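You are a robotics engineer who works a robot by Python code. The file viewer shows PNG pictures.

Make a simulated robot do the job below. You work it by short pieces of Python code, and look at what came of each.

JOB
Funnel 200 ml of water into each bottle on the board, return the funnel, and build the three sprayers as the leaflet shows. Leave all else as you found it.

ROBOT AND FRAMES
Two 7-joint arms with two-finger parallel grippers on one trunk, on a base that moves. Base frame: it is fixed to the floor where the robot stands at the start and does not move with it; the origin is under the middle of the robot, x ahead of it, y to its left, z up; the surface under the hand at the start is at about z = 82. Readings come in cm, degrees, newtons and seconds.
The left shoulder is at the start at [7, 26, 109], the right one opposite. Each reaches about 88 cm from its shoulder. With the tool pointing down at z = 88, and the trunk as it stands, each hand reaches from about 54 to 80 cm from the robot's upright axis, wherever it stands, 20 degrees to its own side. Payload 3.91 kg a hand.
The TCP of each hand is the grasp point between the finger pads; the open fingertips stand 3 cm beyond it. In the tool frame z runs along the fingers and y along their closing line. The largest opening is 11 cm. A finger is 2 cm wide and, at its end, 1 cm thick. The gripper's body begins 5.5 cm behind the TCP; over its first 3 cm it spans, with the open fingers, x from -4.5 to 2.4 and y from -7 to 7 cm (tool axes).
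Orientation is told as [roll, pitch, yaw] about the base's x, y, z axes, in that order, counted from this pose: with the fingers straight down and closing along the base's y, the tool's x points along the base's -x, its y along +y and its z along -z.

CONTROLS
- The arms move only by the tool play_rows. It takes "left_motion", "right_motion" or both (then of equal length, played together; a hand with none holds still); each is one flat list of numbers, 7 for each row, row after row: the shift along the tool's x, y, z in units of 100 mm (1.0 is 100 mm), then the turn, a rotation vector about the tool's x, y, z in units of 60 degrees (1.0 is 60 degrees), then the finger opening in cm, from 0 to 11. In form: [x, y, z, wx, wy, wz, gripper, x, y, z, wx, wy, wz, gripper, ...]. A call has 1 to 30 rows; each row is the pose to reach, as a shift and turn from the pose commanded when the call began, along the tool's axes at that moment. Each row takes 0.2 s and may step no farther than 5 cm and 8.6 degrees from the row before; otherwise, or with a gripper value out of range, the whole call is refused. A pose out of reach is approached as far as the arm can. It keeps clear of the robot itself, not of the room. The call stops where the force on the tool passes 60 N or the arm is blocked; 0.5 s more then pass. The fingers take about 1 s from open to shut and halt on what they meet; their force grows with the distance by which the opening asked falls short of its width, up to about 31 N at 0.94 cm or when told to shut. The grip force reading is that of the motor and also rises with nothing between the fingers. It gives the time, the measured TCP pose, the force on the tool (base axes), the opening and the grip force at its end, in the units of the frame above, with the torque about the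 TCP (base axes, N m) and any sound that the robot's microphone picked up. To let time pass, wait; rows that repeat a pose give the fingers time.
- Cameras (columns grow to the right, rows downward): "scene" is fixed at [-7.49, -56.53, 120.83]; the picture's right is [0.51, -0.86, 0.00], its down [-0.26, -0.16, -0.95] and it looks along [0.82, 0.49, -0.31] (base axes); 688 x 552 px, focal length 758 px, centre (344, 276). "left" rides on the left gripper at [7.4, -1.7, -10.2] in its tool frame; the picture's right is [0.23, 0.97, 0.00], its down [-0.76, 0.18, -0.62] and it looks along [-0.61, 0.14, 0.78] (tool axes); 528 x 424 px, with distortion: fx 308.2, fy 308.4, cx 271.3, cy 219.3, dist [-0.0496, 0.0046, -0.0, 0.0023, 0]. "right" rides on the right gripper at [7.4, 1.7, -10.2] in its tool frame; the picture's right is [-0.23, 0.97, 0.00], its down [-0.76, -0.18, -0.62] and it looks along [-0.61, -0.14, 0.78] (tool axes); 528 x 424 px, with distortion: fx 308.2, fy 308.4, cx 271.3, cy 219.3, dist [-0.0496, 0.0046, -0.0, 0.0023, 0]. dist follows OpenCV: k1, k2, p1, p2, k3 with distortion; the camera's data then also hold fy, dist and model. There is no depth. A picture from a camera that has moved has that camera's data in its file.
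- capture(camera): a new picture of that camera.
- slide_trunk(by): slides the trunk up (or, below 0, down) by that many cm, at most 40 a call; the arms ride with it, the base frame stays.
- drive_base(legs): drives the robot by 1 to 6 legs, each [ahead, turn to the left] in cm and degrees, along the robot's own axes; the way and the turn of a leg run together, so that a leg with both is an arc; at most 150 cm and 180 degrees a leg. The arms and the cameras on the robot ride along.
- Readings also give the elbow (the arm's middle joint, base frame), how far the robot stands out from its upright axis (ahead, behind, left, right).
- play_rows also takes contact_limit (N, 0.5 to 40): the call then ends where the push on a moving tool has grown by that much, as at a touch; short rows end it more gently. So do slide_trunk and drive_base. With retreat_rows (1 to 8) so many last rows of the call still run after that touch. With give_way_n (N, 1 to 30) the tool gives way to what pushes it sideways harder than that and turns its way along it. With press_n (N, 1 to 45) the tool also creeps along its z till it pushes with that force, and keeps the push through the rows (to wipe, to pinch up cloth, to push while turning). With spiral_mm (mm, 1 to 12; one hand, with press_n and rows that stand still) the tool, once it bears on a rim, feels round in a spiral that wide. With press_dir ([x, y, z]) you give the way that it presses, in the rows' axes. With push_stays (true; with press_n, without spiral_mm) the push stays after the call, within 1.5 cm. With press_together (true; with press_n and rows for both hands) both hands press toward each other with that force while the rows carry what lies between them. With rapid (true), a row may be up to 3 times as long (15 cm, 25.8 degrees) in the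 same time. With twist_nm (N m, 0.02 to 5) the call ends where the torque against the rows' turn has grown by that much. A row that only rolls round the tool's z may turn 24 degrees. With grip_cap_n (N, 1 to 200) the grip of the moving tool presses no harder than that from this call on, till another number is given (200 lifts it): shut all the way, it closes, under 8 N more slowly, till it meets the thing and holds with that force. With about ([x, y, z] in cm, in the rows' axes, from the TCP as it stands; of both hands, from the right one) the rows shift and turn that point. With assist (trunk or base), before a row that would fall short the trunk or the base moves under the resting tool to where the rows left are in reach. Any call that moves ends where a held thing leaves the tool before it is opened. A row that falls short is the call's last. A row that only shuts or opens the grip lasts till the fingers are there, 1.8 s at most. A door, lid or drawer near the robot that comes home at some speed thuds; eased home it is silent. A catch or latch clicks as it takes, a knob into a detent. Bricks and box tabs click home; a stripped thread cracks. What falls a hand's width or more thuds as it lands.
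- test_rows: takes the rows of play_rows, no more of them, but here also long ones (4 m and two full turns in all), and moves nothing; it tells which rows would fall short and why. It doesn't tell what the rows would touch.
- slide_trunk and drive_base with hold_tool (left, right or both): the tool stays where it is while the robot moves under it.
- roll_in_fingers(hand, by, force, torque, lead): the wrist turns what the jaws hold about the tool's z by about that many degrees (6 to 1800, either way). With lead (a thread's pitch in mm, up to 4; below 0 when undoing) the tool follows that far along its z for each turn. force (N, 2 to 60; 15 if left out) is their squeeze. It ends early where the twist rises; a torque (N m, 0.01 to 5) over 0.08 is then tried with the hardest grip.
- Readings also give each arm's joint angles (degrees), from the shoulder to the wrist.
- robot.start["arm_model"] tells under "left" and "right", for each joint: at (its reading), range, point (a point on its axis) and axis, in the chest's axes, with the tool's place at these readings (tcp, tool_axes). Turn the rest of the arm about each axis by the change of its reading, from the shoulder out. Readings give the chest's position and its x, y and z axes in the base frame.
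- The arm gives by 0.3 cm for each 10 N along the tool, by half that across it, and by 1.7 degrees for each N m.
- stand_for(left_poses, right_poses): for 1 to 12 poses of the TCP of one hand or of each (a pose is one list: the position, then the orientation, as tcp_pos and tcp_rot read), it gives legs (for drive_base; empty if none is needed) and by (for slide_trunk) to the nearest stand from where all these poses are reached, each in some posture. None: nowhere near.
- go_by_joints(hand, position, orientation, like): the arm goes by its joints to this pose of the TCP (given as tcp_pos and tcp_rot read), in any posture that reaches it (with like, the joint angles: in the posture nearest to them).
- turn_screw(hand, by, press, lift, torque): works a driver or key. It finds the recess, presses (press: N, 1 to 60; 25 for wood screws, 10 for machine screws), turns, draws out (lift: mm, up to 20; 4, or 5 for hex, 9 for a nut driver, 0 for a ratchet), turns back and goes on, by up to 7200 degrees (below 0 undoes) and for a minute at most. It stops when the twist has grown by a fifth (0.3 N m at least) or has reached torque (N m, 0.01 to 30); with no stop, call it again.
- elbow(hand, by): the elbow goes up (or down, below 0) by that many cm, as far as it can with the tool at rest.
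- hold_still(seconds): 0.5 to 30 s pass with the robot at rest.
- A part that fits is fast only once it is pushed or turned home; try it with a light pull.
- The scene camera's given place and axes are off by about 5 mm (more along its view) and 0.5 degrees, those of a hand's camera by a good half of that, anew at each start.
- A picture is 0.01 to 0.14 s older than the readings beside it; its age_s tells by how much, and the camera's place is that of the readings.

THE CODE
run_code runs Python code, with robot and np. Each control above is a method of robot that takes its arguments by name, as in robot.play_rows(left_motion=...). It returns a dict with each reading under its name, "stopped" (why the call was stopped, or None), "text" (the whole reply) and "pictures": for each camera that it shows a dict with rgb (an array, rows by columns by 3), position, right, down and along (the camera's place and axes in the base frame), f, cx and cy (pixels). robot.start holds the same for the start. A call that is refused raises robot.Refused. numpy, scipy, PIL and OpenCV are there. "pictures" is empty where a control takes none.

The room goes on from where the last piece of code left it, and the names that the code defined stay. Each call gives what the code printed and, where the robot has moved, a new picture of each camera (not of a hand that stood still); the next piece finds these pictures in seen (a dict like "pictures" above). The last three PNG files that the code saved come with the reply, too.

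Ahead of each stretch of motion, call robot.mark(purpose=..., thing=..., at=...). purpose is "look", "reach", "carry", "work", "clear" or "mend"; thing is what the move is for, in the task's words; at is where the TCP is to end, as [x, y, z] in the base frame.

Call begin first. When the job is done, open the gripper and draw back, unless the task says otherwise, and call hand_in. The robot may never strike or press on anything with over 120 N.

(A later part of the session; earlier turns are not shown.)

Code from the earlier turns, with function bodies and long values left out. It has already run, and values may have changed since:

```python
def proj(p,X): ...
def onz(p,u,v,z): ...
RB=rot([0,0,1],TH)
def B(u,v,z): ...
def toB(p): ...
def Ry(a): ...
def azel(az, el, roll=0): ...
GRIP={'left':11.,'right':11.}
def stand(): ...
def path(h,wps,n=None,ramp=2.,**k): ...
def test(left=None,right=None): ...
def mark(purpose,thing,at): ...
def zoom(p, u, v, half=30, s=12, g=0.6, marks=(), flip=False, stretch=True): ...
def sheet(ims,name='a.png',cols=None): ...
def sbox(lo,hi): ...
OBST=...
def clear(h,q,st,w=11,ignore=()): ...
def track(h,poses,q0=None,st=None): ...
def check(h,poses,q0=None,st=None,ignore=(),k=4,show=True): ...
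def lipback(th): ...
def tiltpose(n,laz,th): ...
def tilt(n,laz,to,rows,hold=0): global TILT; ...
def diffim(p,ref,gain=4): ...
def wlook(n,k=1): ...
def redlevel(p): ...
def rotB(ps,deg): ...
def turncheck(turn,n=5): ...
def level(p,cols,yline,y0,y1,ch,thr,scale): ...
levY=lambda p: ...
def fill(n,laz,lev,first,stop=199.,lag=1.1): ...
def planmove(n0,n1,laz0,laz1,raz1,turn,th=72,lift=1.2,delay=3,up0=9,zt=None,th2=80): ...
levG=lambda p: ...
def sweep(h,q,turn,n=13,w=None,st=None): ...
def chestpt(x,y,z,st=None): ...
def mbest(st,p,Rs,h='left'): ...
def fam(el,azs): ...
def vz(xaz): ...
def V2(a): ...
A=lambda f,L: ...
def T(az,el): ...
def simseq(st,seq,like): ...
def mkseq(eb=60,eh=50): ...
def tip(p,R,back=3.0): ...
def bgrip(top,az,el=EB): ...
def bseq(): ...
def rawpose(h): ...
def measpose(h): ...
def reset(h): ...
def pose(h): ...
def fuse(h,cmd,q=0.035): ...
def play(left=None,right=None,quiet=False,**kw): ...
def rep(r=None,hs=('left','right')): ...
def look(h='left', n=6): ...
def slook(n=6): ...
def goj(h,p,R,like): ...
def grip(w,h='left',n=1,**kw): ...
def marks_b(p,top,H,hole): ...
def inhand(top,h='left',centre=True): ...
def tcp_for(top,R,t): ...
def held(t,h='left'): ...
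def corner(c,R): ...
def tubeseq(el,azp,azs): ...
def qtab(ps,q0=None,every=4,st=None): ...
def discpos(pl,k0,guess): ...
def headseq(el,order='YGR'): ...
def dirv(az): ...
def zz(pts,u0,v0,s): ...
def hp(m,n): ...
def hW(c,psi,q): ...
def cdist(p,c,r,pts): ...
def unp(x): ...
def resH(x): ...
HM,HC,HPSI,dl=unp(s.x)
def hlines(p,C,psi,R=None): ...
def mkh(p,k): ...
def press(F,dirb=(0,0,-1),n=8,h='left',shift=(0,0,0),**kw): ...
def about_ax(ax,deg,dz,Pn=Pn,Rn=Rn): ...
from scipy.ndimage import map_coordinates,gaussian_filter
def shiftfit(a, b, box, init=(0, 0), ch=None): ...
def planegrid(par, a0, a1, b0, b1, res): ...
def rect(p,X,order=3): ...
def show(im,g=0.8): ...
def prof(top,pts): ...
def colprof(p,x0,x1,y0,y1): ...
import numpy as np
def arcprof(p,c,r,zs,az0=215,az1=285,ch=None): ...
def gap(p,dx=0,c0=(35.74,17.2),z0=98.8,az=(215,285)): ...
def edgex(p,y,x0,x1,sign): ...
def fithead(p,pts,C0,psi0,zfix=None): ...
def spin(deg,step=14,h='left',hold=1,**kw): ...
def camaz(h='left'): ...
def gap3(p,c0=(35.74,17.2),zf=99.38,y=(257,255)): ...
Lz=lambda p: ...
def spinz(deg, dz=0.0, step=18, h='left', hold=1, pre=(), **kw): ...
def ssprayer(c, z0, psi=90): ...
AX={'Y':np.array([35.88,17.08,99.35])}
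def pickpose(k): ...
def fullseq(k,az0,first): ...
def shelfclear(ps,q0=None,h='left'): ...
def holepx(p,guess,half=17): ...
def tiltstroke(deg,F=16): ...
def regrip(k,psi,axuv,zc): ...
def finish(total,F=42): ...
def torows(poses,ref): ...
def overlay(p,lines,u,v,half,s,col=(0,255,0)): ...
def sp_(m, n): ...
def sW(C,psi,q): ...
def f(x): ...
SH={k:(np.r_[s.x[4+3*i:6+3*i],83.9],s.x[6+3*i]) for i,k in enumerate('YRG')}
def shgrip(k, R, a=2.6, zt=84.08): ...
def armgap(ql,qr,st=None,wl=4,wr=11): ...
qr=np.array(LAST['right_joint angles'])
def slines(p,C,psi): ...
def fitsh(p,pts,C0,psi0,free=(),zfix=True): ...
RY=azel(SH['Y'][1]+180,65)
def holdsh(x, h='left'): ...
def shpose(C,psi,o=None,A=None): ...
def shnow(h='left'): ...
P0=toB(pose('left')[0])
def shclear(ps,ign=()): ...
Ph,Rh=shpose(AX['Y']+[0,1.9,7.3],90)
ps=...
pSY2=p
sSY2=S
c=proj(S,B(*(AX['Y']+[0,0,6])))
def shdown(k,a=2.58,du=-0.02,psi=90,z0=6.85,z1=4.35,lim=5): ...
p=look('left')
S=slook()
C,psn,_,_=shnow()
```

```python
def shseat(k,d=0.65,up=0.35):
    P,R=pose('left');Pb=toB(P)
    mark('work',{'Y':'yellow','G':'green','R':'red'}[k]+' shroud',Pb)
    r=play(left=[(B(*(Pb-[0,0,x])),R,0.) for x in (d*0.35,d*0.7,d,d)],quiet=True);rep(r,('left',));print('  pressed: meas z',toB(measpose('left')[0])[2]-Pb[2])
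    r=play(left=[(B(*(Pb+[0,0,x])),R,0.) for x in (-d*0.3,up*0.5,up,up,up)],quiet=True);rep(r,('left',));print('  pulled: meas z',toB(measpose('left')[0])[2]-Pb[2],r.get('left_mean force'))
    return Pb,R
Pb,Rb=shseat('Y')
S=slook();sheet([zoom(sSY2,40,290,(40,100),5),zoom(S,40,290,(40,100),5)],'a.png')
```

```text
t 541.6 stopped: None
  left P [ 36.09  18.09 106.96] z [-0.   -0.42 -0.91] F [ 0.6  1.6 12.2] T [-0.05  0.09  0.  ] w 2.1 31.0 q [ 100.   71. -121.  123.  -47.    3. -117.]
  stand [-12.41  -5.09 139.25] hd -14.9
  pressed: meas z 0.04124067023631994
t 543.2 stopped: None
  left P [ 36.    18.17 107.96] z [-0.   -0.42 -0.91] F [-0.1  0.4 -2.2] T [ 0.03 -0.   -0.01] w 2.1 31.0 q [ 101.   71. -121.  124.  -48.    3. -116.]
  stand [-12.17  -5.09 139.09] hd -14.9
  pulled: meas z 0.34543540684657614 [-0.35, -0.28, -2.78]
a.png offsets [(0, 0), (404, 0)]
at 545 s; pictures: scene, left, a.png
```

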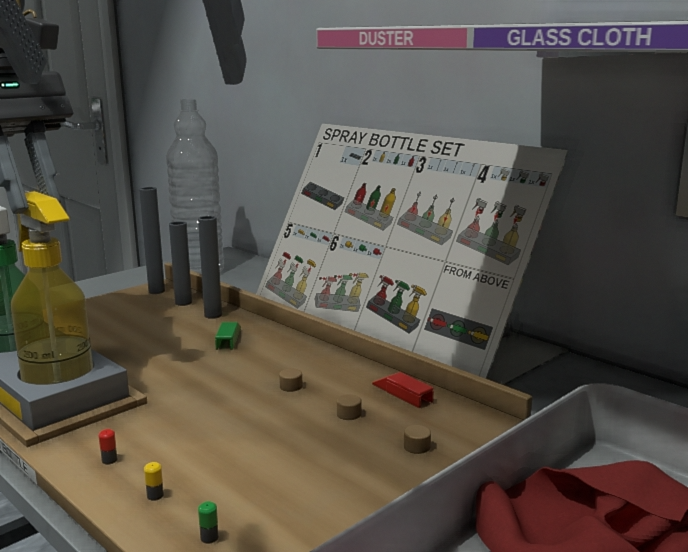

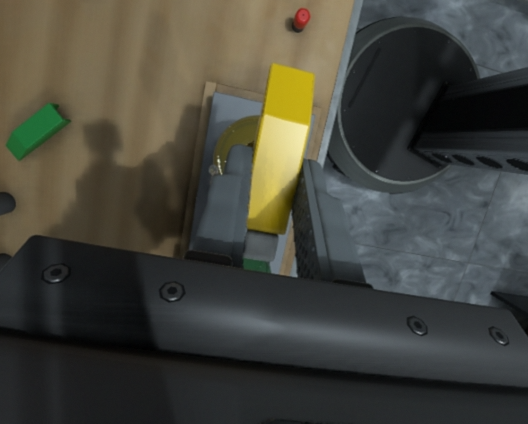

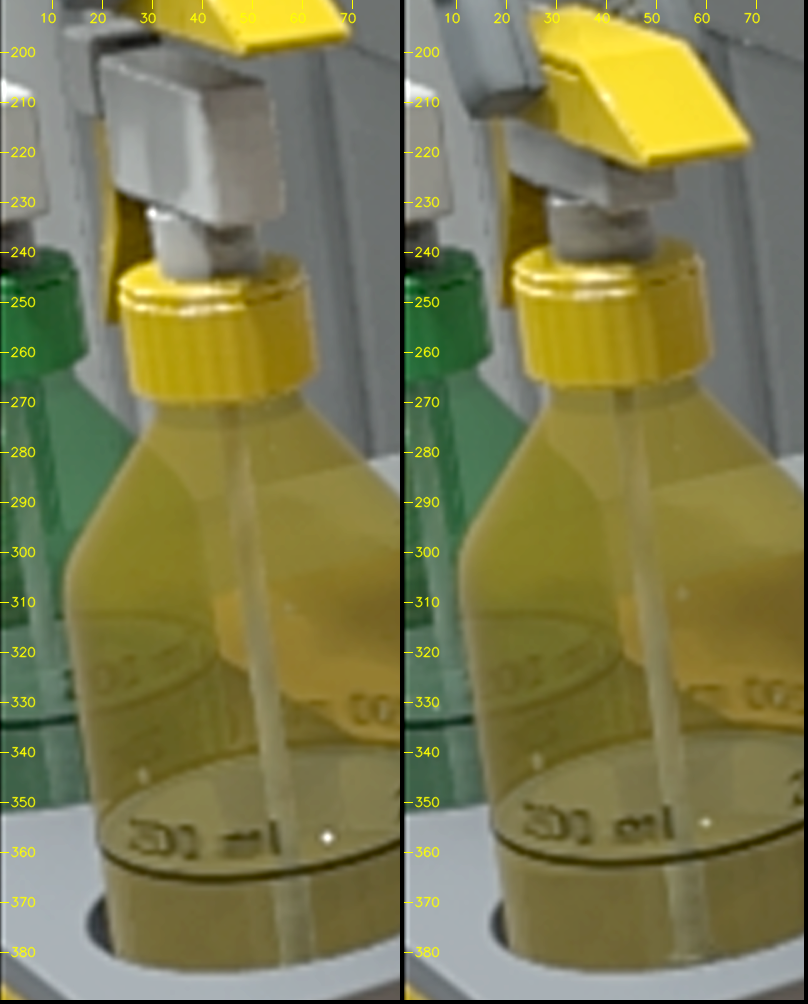

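```python
def sfull(c,z0,psi=90,noz=False):
    f0=ssprayer(c,z0,psi);a=dirv(psi);b=dirv(psi+90)
    def loc(X): Y=X-np.r_[c[0],c[1],z0];return np.stack([Y@a,Y@b,Y[:,2]],1)
    f1=sbox([-2.6,-1.07,4.9],[2.7,1.07,6.65]);f2=sbox([-5.0,-1.07,4.9],[-2.6,1.07,5.4]);f4=sbox([-3.8,-1.07,4.9],[-2.6,1.07,6.1]);f3=sbox([3.9,-0.68,5.05],[5.6 if noz else 3.92,0.68,6.45])
    return lambda X:np.minimum.reduce([f0(X),f1(loc(X)),f2(loc(X)),f3(loc(X)),f4(loc(X))])
OBST['headY']=sfull(AX['Y'][:2],AX['Y'][2])
RG=azel(SH['G'][1]+180,62);PG=shgrip('G',RG,zt=84.12);zG=RB.T@RG[:,2];print(PG)
st0=(B(*(Pb-[0,0,0.05])),Rb);g0=GRIP['left'];GRIP['left']=4.
ps=path('left',[(Pb+[0.2,1.0,3.6],Rb,4.),([45,16,109],azel(-35,75),4.),([52,14.5,100],azel(25,66),4.3),(PG-4.5*zG,RG,4.3)],start=st0,w=7.5,v=3.2);GRIP['left']=g0
q=check('left',ps,k=6);qtab(ps);test(left=ps)
ps2=path('left',[(PG,RG,3.4)],start=ps[-1][:2]);check('left',ps2,q0=q,k=6,ignore=('shG','board','table'))
print(min(armgap(q,qr) for q in track('left',ps+ps2)),min(v for q in track('left',ps+ps2) for k,v in clear('left',q,stand(),4).items() if k[1]=='shelf'))
```

```text
[57.84 17.8  87.24]
 check left 22 rows margin 20 jump 9 end q [  76.   26. -117.   66.  -62.  -26.   15.] elbow [ 38.  23. 129.] | finger/headY 0.8@0, finger/shG 2.7@21, finger/botY 4.3@0, finger/board 4.4@21, body/headY 5.1@16, finger/table 6.0@21
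    0 [ 36.  18. 108.] [ 101.   72. -120.  123.  -49.    4. -117.]
    4 [ 40.  18. 110.] [ 104.   68. -118.  123.  -54.   -3.  -90.]
    8 [ 44.  16. 109.] [ 102.   57. -118.  117.  -57.  -11.  -57.]
    12 [ 48.  15. 105.] [  96.   49. -119.  110.  -58.  -22.  -27.]
    16 [ 51.  15. 101.] [  89.   39. -117.   98.  -64.  -28.    2.]
    20 [56. 16. 92.] [  76.   27. -116.   69.  -62.  -27.   14.]
test(22 rows): every row is in reach
 check left 4 rows margin 24 jump 5 end q [  71.   24. -119.   54.  -54.  -22.    8.] elbow [ 37.  22. 126.] | cam/tube3 5.9@3, finger/rail 6.0@3, body/pegY 6.4@3, body/botY 6.7@0, finger/tube3 7.1@3, w6/headY 7.1@0
(np.float64(22.5), 'w6', 'finger') 8.975801204556301
at 548 s; pictures: scene
```

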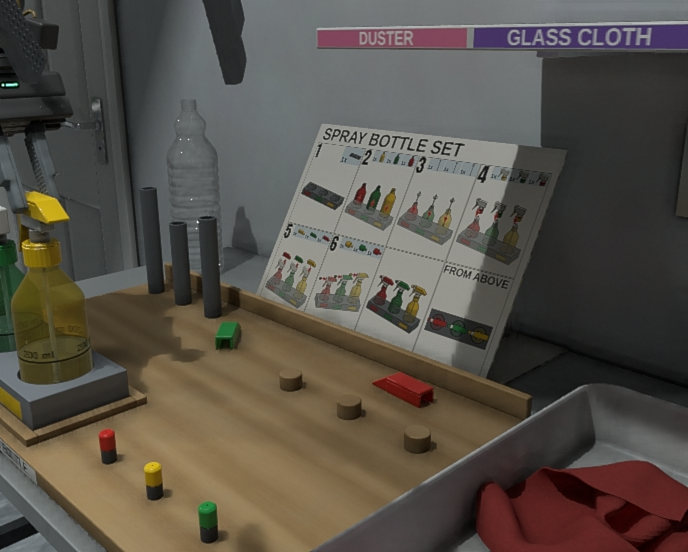

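```python
mark('clear','yellow shroud',Pb+[0,1,3.6])
r=play(left=[(B(*(Pb+[0,0,0.1])),Rb,0.),(B(*(Pb-[0,0,0.05])),Rb,0.),(B(*(Pb-[0,0,0.05])),Rb,4.)],quiet=True);rep(r,('left',))
ps=path('left',[(Pb+[0.0,1.0,4.0],Rb,4.),([45,16,110],azel(-35,75),4.),([52,14.5,100],azel(25,66),4.3),(PG-4.5*zG,RG,4.3)],w=7.5,v=3.2)
check('left',ps[2:],k=4)
mark('reach','green shroud',PG)
play(left=ps);p=look('left');pSG0=p
c=proj(p,sW(*SH['G'],[-3.5,0,1]));print(c);sheet([zoom(p,275,120,80,6,marks=slines(p,*SH['G']))],'a.png')
```

```text
t 549.4 stopped: None
  left P [ 36.05  18.06 107.56] z [-0.   -0.42 -0.91] F [ 0.1 -0.4  0.4] T [-0.01 -0.    0.04] w 4.02 0.1 q [ 100.   71. -121.  123.  -48.    3. -117.]
  stand [-12.18  -5.09 139.1 ] hd -14.9
 check left 20 rows margin 19 jump 11 end q [  77.   26. -119.   66.  -60.  -25.   16.] elbow [ 38.  23. 129.] | finger/headY 1.9@2, finger/shG 2.7@19, finger/board 4.4@19, body/headY 5.1@14
  meas-cmd [-0.   -0.22 -0.03]
t 554.5 stopped: None
  left P [56.35 16.2  91.2 ] z [ 0.33  0.33 -0.88] F [0.8 0.4 0. ] T [ 0.02  0.01 -0.02] w 4.23 0.1 q [  76.   26. -117.   65.  -61.  -26.   14.]
  stand [-12.33  -5.19 139.31] hd -14.9
[273.13 118.96]
at 556 s; pictures: scene, left, a.png
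```

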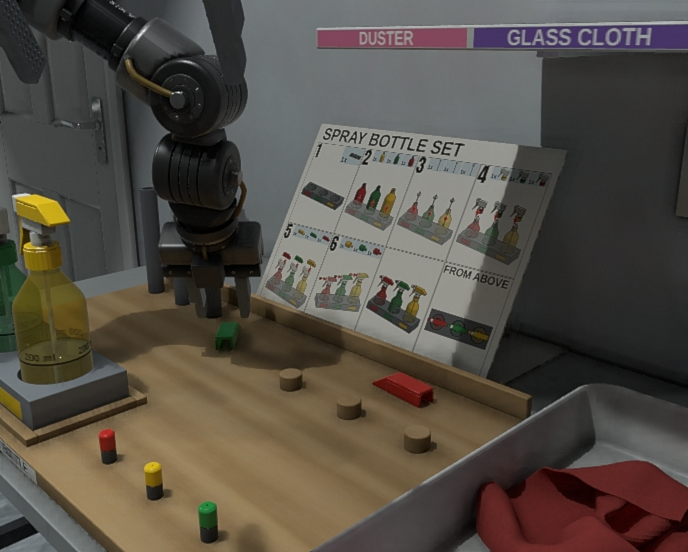

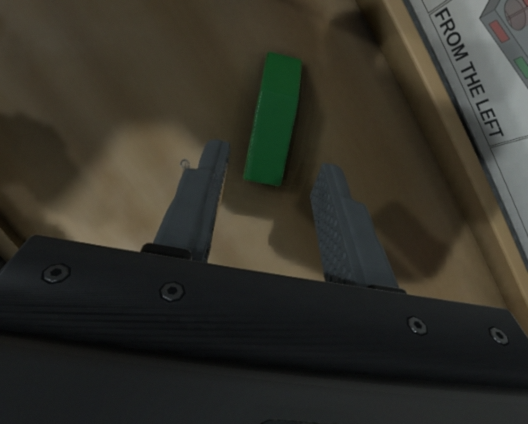

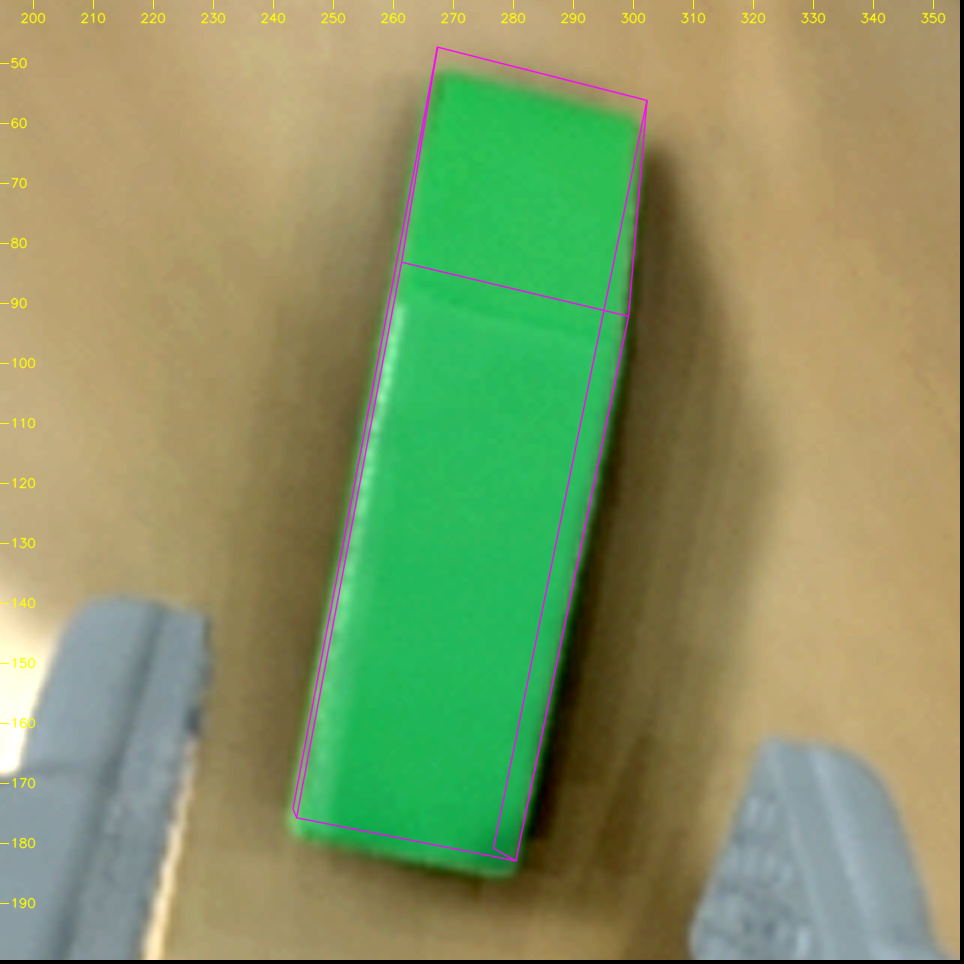

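```python
x=fitsh(p,dict(zip(['TTr','TTl','TBr','TBl','TFr','TFl'],zz([(433,68),(644,119),(394,291),(623,344),(285,835),(513,881)],195,40,6))),*SH['G'])
SH['G']=(np.r_[x[:2],83.9],x[3])
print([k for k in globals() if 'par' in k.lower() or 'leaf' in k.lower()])
S=slook()
sheet([zoom(p,470,80,(58,80),6),zoom(S,372,300,(122,80),6)],'a.png',1)
```

```text
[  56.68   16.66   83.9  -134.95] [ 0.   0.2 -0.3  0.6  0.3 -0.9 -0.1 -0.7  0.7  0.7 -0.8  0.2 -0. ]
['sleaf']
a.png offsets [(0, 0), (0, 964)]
at 560 s; pictures: a.png
```

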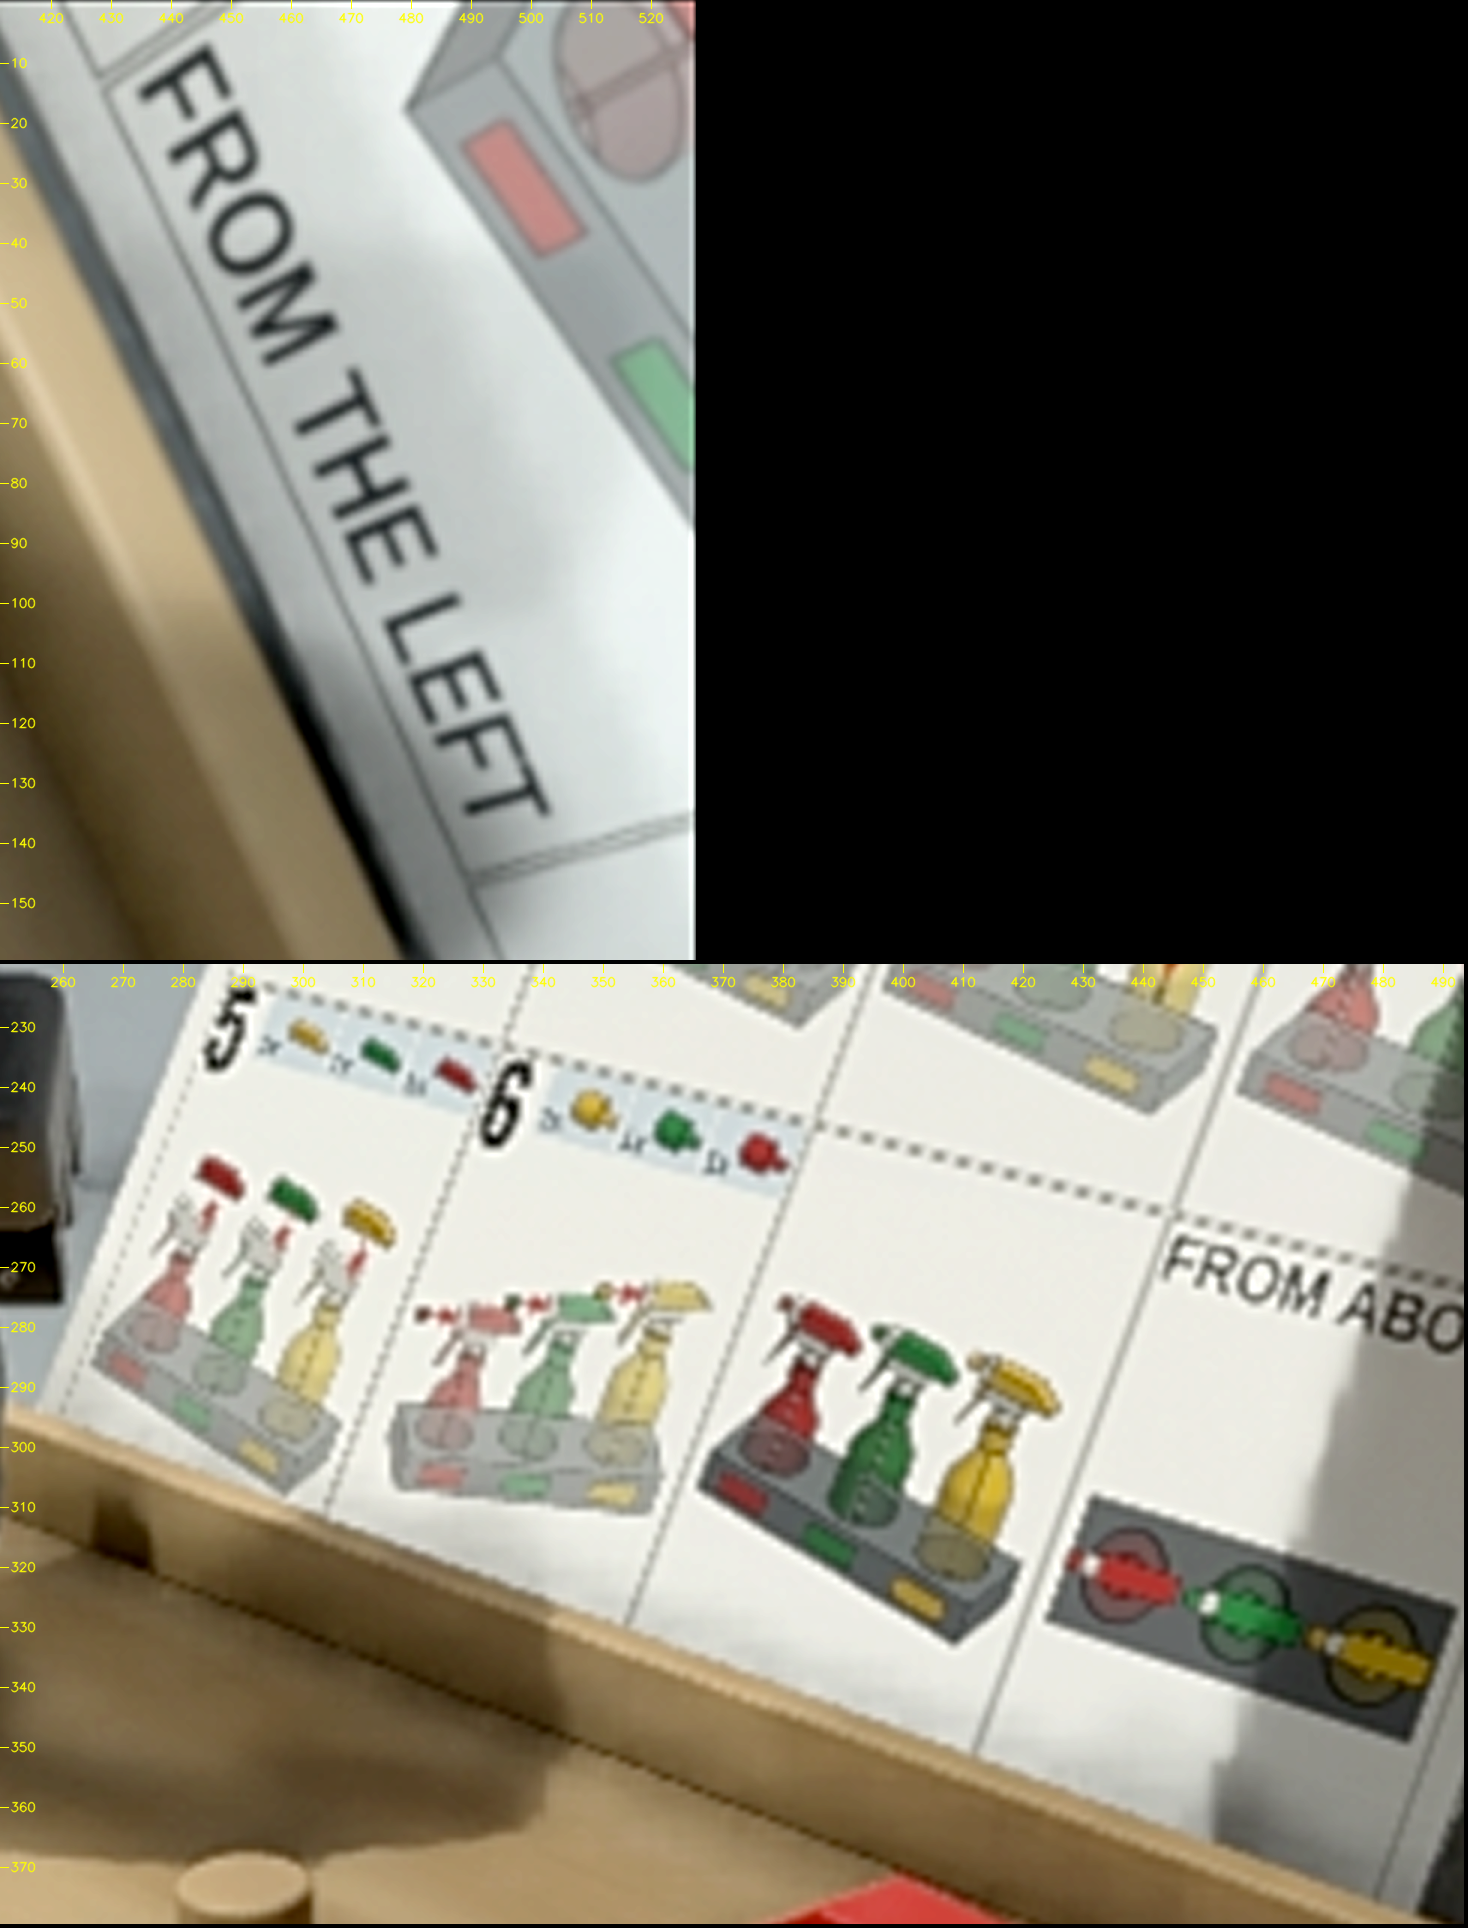

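```python
RG=azel(SH['G'][1]+180,62);PG=shgrip('G',RG,zt=84.12);print(PG)
ps=path('left',[(PG,RG,3.4)],v=1.8)+[(B(*PG),RG,0.)]
r=play(left=ps,contact_limit=8)
p=look('left');pSG1=p
sheet([zoom(p,275,150,96,5,marks=slines(p,*SH['G']))],'a.png')
```

```text
[57.67 17.66 87.24]
  meas-cmd [0.08 0.07 0.13]
t 565.2 stopped: None
  left P [57.71 17.69 87.29] z [ 0.33  0.33 -0.88] F [ 0.2 -0.   1.9] T [-0.03 -0.02 -0.03] w 2.1 30.7 q [  71.   24. -118.   54.  -54.  -22.    8.]
  stand [-12.34  -5.17 139.31] hd -14.9
at 567 s; pictures: scene, left, a.png
```

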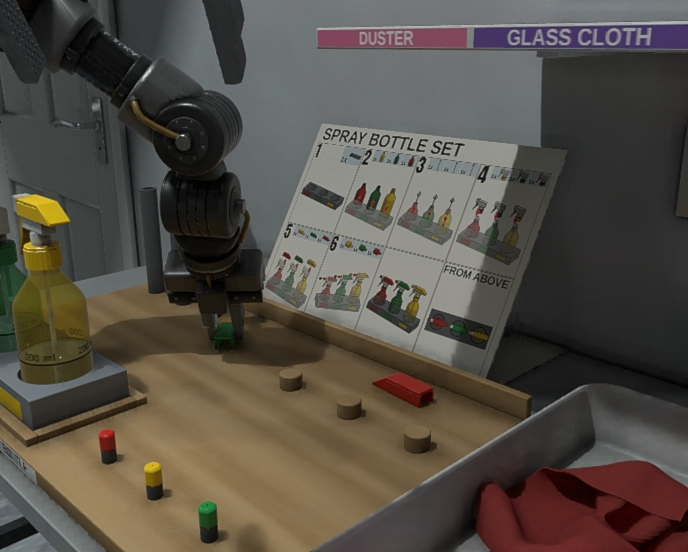

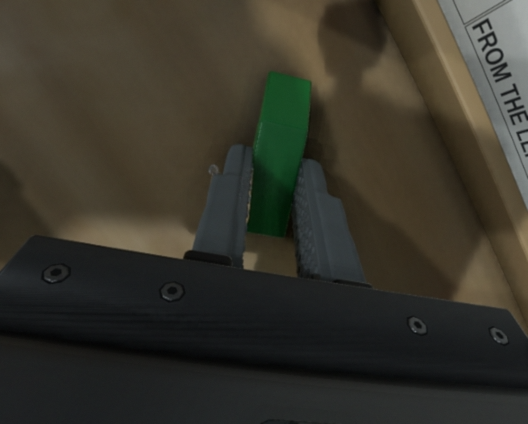

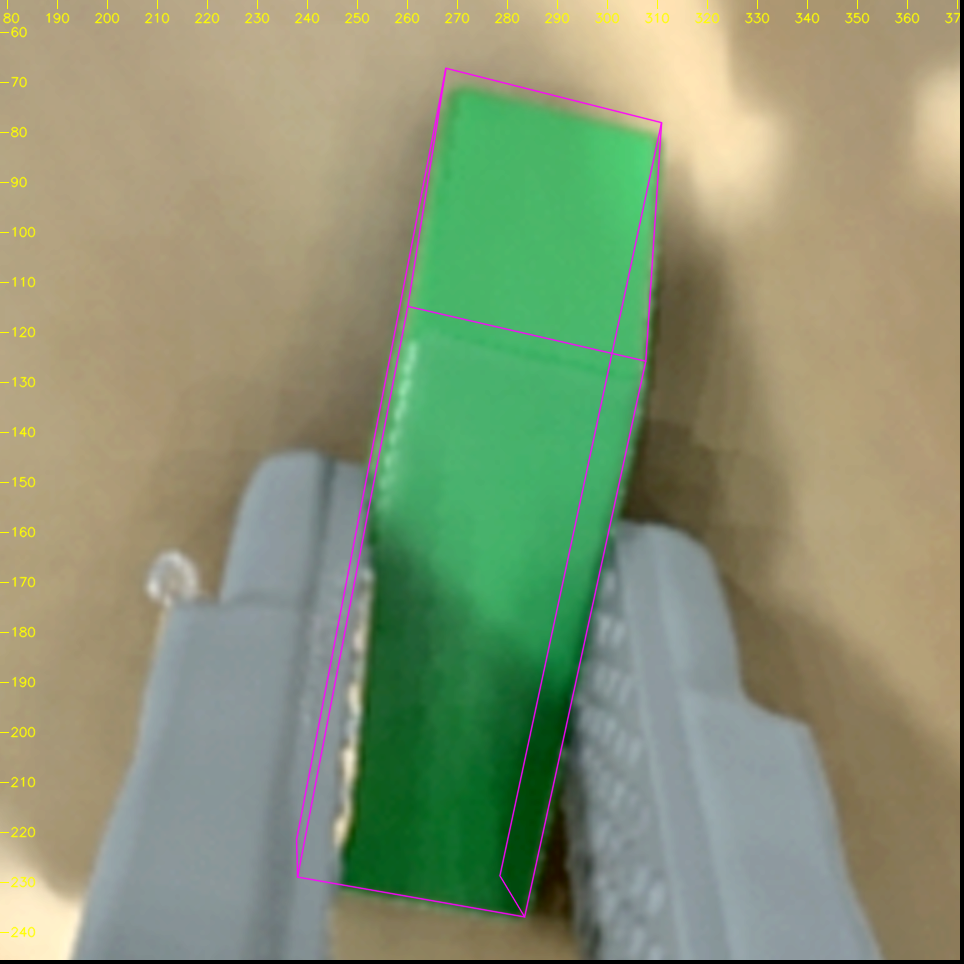

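```python
pts=dict(zip(['TTr','TTl','TBr','TBl','TFl'],zz([(449,84),(662,134),(409,324),(647,379),(527,919)],179,54,5)))
x=fitsh(p,pts,*SH['G']);x2=fitsh(p,pts,*SH['G'],zfix=False)
x=(x+x2)/2
oS,AS=holdsh(x);print(oS,AS.round(3))
Ph,Rh=shpose(AX['G']+[0,1.9,7.3],90);print(Ph)
P0=toB(pose('left')[0])
ps=path('left',[(P0-3.5*zG,RG,0.),([52,17,100],azel(22,68),0.),([44.5,24,110],azel(-35,72),0.),(Ph+[1.5,0,2.2],azel(-75,64),0.),(Ph,Rh,0.)],w=7.5,v=3.2)
q=check('left',ps,k=6,ignore=('shG','board','table'));qtab(ps);test(left=ps);shclear(ps,('shG','board','table'))
```

```text
[  56.64   16.54   83.89 -134.86] [-0.3 -0.5  0.1  0.3  0.2 -0.6  0.1 -0.8  0.   2.  -0.3]
[  56.67   16.54   83.71 -134.85] [-0.1  0.2 -0.2  0.8  0.5 -0.5 -0.2 -0.9  0.1  0.6]
[-3.01  0.05  2.35] [[-0.88 -0.    0.47]
 [-0.    1.    0.  ]
 [-0.47  0.   -0.88]]
[ 35.82  29.14 108.19]
 check left 22 rows margin 23 jump 11 end q [  99.   86. -115.  113.  -56.   15. -137.] elbow [ 16.  53. 139.] | finger/headG 1.0@21, body/headY 4.8@9, finger/headY 5.0@16, finger/botG 6.3@21, body/botY 6.4@2, w6/headY 6.4@2
    0 [57. 17. 88.] [  72.   24. -118.   56.  -55.  -23.    8.]
    4 [53. 17. 98.] [  85.   39. -117.   91.  -61.  -27.    2.]
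    8 [ 49.  20. 104.] [  94.   55. -118.  109.  -56.  -23.  -29.]
    12 [ 45.  24. 109.] [ 102.   69. -117.  116.  -57.  -12.  -64.]
    16 [ 40.  27. 110.] [ 102.   83. -114.  118.  -56.    1. -102.]
    20 [ 36.  29. 108.] [ 100.   87. -116.  114.  -56.   14. -135.]
test(22 rows): every row is in reach
 shroud clear headG 0.7@21, headY 1.4@21, tube3 4.5@0, rail 4.8@0
at 570 s; pictures: scene
```

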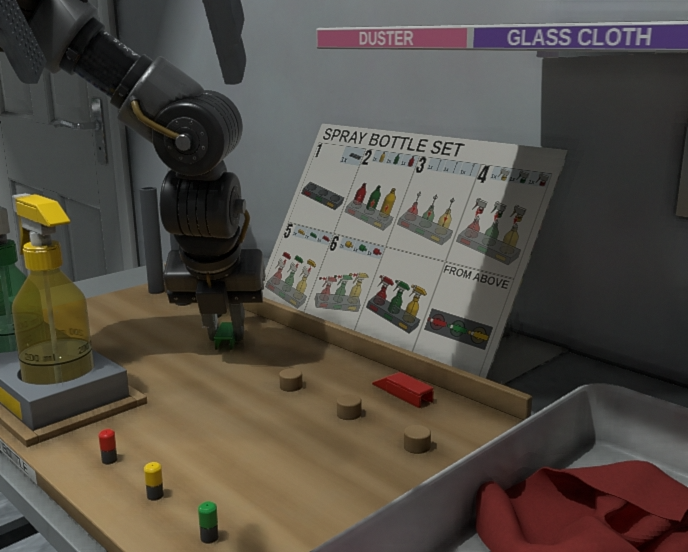

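```python
mark('carry','green shroud',Ph)
play(left=ps);OBST.pop('shG');p=look('left');S=slook();pSG2=p;sSG2=S
C,psn,_,_=shnow();print(shnow())
sheet([zoom(p,262,240,30,16,marks=slines(p,C,psn)+hlines(p,AX['G'],90)[:1]),zoom(S,25,215,45,10,marks=slines(S,C,psn)+hlines(S,AX['G'],90)[:3])],'a.png')
```

```text
meas-cmd [-0.06 -0.07  0.12]
t 574.8 stopped: None
  left P [ 35.8   29.11 108.24] z [-0.   -0.47 -0.88] F [ 0.1 -1.1 -0.4] T [ 0.03  0.05 -0.02] w 2.1 30.5 q [ 104.   86. -120.  114.  -55.   15. -137.]
  stand [-12.36  -5.16 139.33] hd -14.9
(array([ 35.73,  30.67, 104.75]), np.float64(90.01888884218178), np.float64(0.06103008401202997), np.float64(0.008348795691960023))
a.png offsets [(0, 0), (964, 0)]
at 578 s; pictures: scene, left, a.png
```

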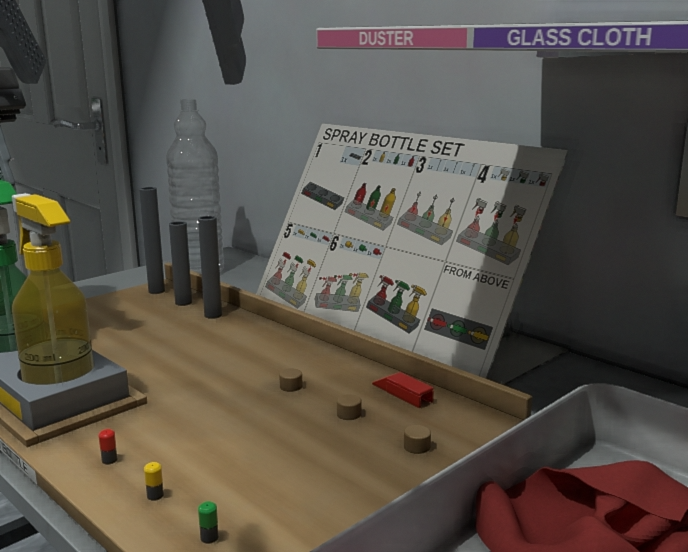

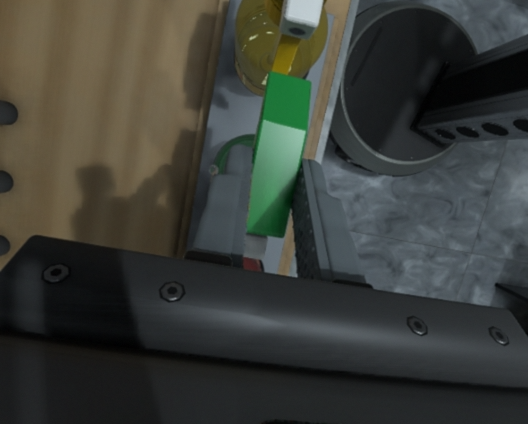

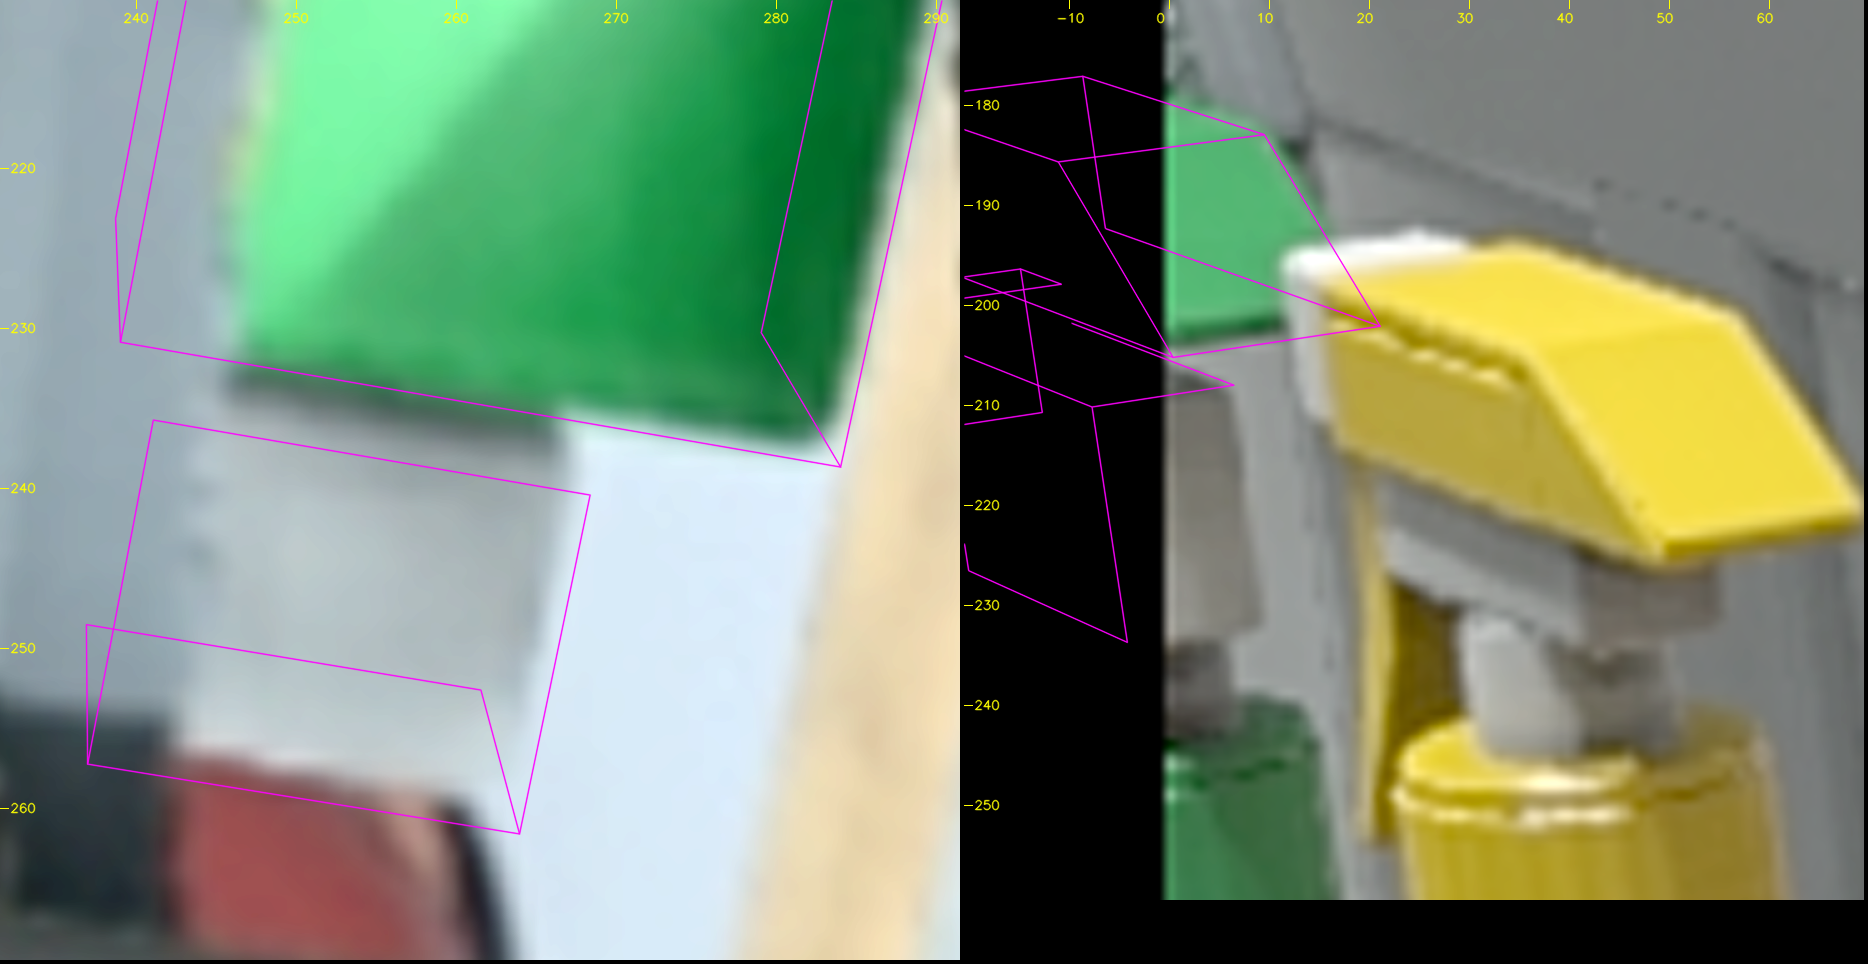

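```python
AX['G']=np.array([35.85,28.71,97.4])
r=shdown('G',du=-0.02)
if 'snap' in r['text']: Pb,Rb=shseat('G')
p=look('left');C,psn,_,_=shnow()
sheet([zoom(p,262,240,30,16,marks=slines(p,C,psn)+hlines(p,AX['G']+[0,0,0.35],90)[:1])],'a.png')
```

```text
t 580.0 stopped: stopped in row 7 (left hand): the force on the tool changed by as much as was asked; the commanded pose now lies on the row's line, as far along as the tool got
  left P [ 35.85  29.72 107.21] z [-0.   -0.47 -0.88] F [-0.  -0.3  0.9] T [-0.04  0.02 -0.02] w 2.1 30.9 q [ 102.   86. -121.  112.  -54.   15. -139.]
  stand [-12.34  -5.16 139.33] hd -14.9
(array([ 35.78,  31.28, 103.72]), np.float64(90.20711242798191), np.float64(0.07428510391251708), np.float64(0.029388206086626036)) bottom above collar 6.32
[]
at 582 s; pictures: scene, left, a.png
```

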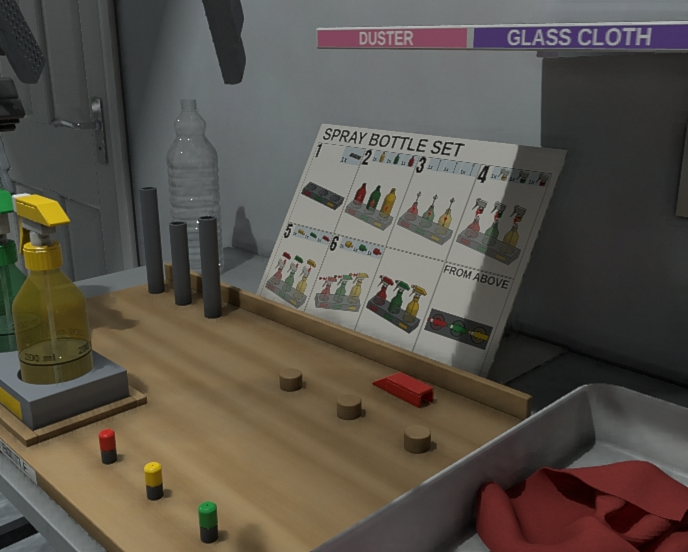

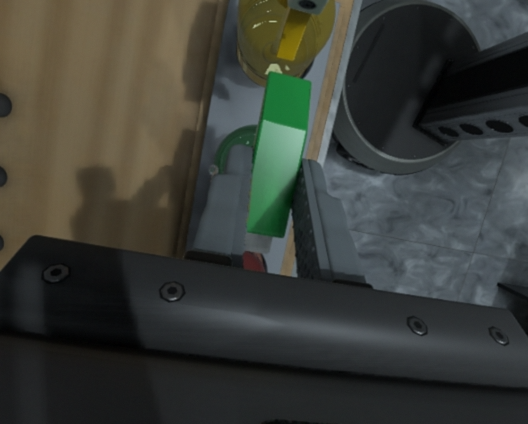

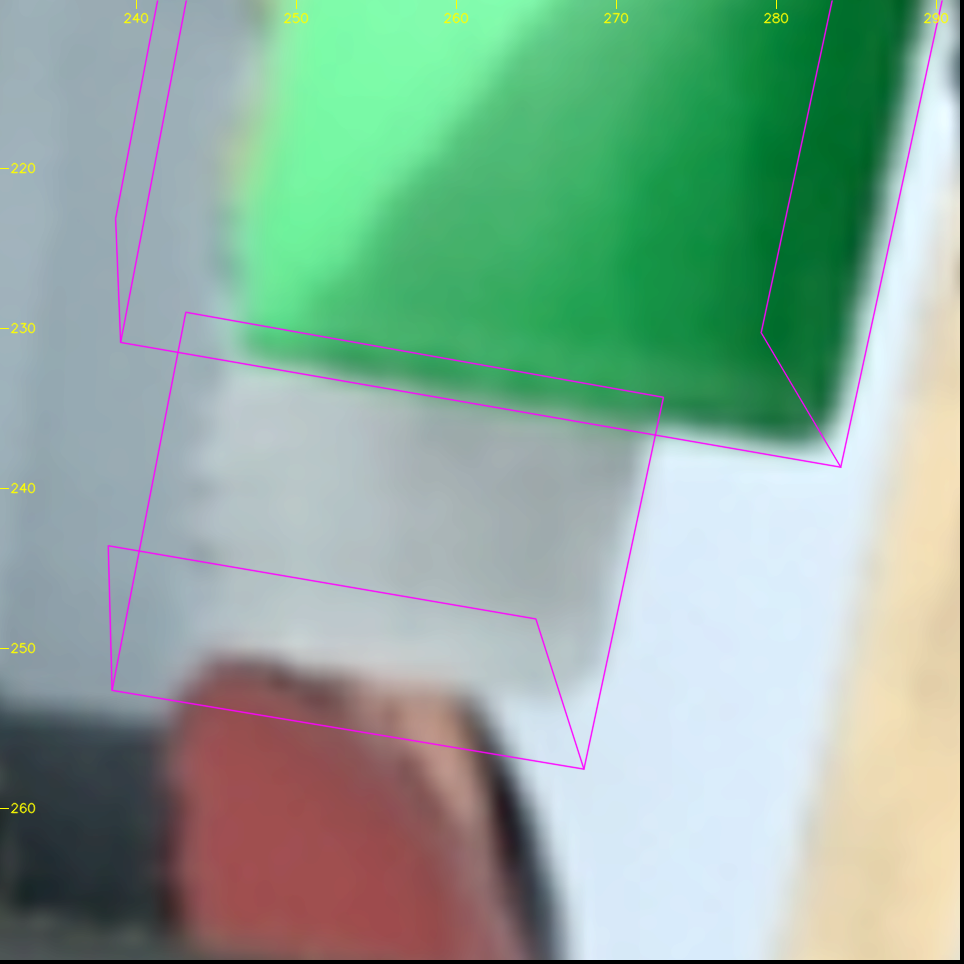

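```python
pSG3=p
def edge(p,a,b,n=7,half=4,ch=None):
    # sub-pixel edge positions across the segment a-b (picture px)
    a=np.array(a,float);b=np.array(b,float);d=(b-a)/np.linalg.norm(b-a);nr=np.array([d[1],-d[0]]);im=p['rgb'].astype(float);out=[]
    for t in np.linspace(0,1,n):
        s=np.arange(-half,half+.01,0.1);c=a+(b-a)*t
        prof=np.mean([np.stack([map_coordinates(im[...,k],[c[1]+s*nr[1]+o*d[1],c[0]+s*nr[0]+o*d[0]],order=3) for k in range(3)],1) for o in (-.7,0,.7)],0)
        g=np.linalg.norm(np.gradient(prof,axis=0),axis=1);i=g.argmax();m=(g>0.5*g[i])&(np.abs(s-s[i])<2);out.append(c+nr*(s[m]*g[m]).sum()/g[m].sum())
    return np.array(out)
def onzB(p,px,z): return np.array([toB(onz(p,u,v,z)) for u,v in np.atleast_2d(px)])
C=shnow()[0];zb=AX['G'][2]+6.64;zs=C[2]+1.72
e1=onzB(p,edge(p,(271.3,239),(268.8,250)),zb-0.05);e2=onzB(p,edge(p,(249,251),(263,253)),zb-0.05)
e3=onzB(p,edge(p,(289,211),(284,233)),zs-0.05);e4=onzB(p,edge(p,(250,232.5),(281,237.5)),zs-0.05)
print('block side u',e1[:,0].round(2),'front v',e2[:,1].round(2));print('shroud side u',e3[:,0].round(2),'front v',e4[:,1].round(2))
e5=onzB(p,edge(p,(308,130),(304,152)),zs-0.05);print('shroud side rear',e5[:,:2].round(2).T)
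# the yellow hover picture for comparison
q_=pSY2;zb_=AX['Y'][2]+6.64;zs_=106.71+1.72
print('Y block side',onzB(q_,edge(q_,(268.8,235),(266.3,247)),zb_-0.05)[:,0].round(2),'front',onzB(q_,edge(q_,(247,251.5),(260,253.5)),zb_-0.05)[:,1].round(2))
print('Y shroud side',onzB(q_,edge(q_,(289.5,211),(285,231)),zs_-0.05)[:,0].round(2),'front',onzB(q_,edge(q_,(250,229),(281,234)),zs_-0.05)[:,1].round(2))
```

```text
block side u [35.04 35.04 35.04 35.04 35.05 35.03 35.03] front v [32.57 32.58 32.57 32.59 32.57 32.58 32.69]
shroud side u [34.64 34.73 34.73 34.73 34.73 34.74 34.73] front v [31.27 31.28 31.27 31.27 31.27 31.26 31.25]
shroud side rear [[34.74 34.8  34.8  34.81 34.8  34.8  34.8 ]
 [26.22 26.38 26.54 26.71 26.87 27.03 27.2 ]]
Y block side [35.2  35.21 35.2  35.2  35.21 35.21 35.21] front [20.95 20.94 20.94 20.94 20.93 20.94 20.94]
Y shroud side [34.78 34.76 34.71 34.85 34.85 34.85 34.85] front [18.99 19.   18.98 19.   18.98 18.98 18.99]
at 582 s; pictures: none, as the robot has not moved
```

```python
S=slook();AX['G']=np.array([35.80,28.66,97.4]);AX['Y']=np.array([35.96,17.02,99.35])
def rearoff(S,k,a,b,psi=90):
    e=edge(S,a,b,half=3);m=proj(S,np.array([hW(AX[k],psi,hp(HM,n)) for n in ('TBf','BBf')]))
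    xm=np.interp(e[:,1],m[:,1],m[:,0]);return (e[:,0]-xm).round(2)
print('G',rearoff(sSG2,'G',(7,212),(9,230)),'Y',rearoff(sSY2,'Y',(53.6,210),(56.2,230)))
C,psn,_,_=shnow()
pr_=look('right');c=proj(pr_,B(*(AX['G']+[0,0,6])))
sheet([zoom(S,15,215,35,12,marks=slines(S,C,psn)+hlines(S,AX['G'],90)[:3]),zoom(S,15,215,35,12),zoom(pr_,c[0],c[1],35,12)],'a.png',2)
print([ (k,toB(globals()[k]['position']).round()) for k in ('lA','lB','plG2','pgR','l0G','pgG','pR0')])
```

```text
G [-1.09 -0.92 -1.31 -1.49 -1.21 -1.17 -1.1 ] Y [ 0.07 -0.02  0.77  0.58  0.45  0.4   0.11]
a.png offsets [(0, 0), (844, 0), (0, 844)]
[('lA', array([ 29.,  26., 115.])), ('lB', array([ 38.,  36., 115.])), ('plG2', array([ 37.,  22., 114.])), ('pgR', array([44., -2., 94.])), ('l0G', array([ 30.,  40., 108.])), ('pgG', array([ 44., -11.,  94.])), ('pR0', array([ 38.,  33., 112.]))]
at 589 s; pictures: a.png
```

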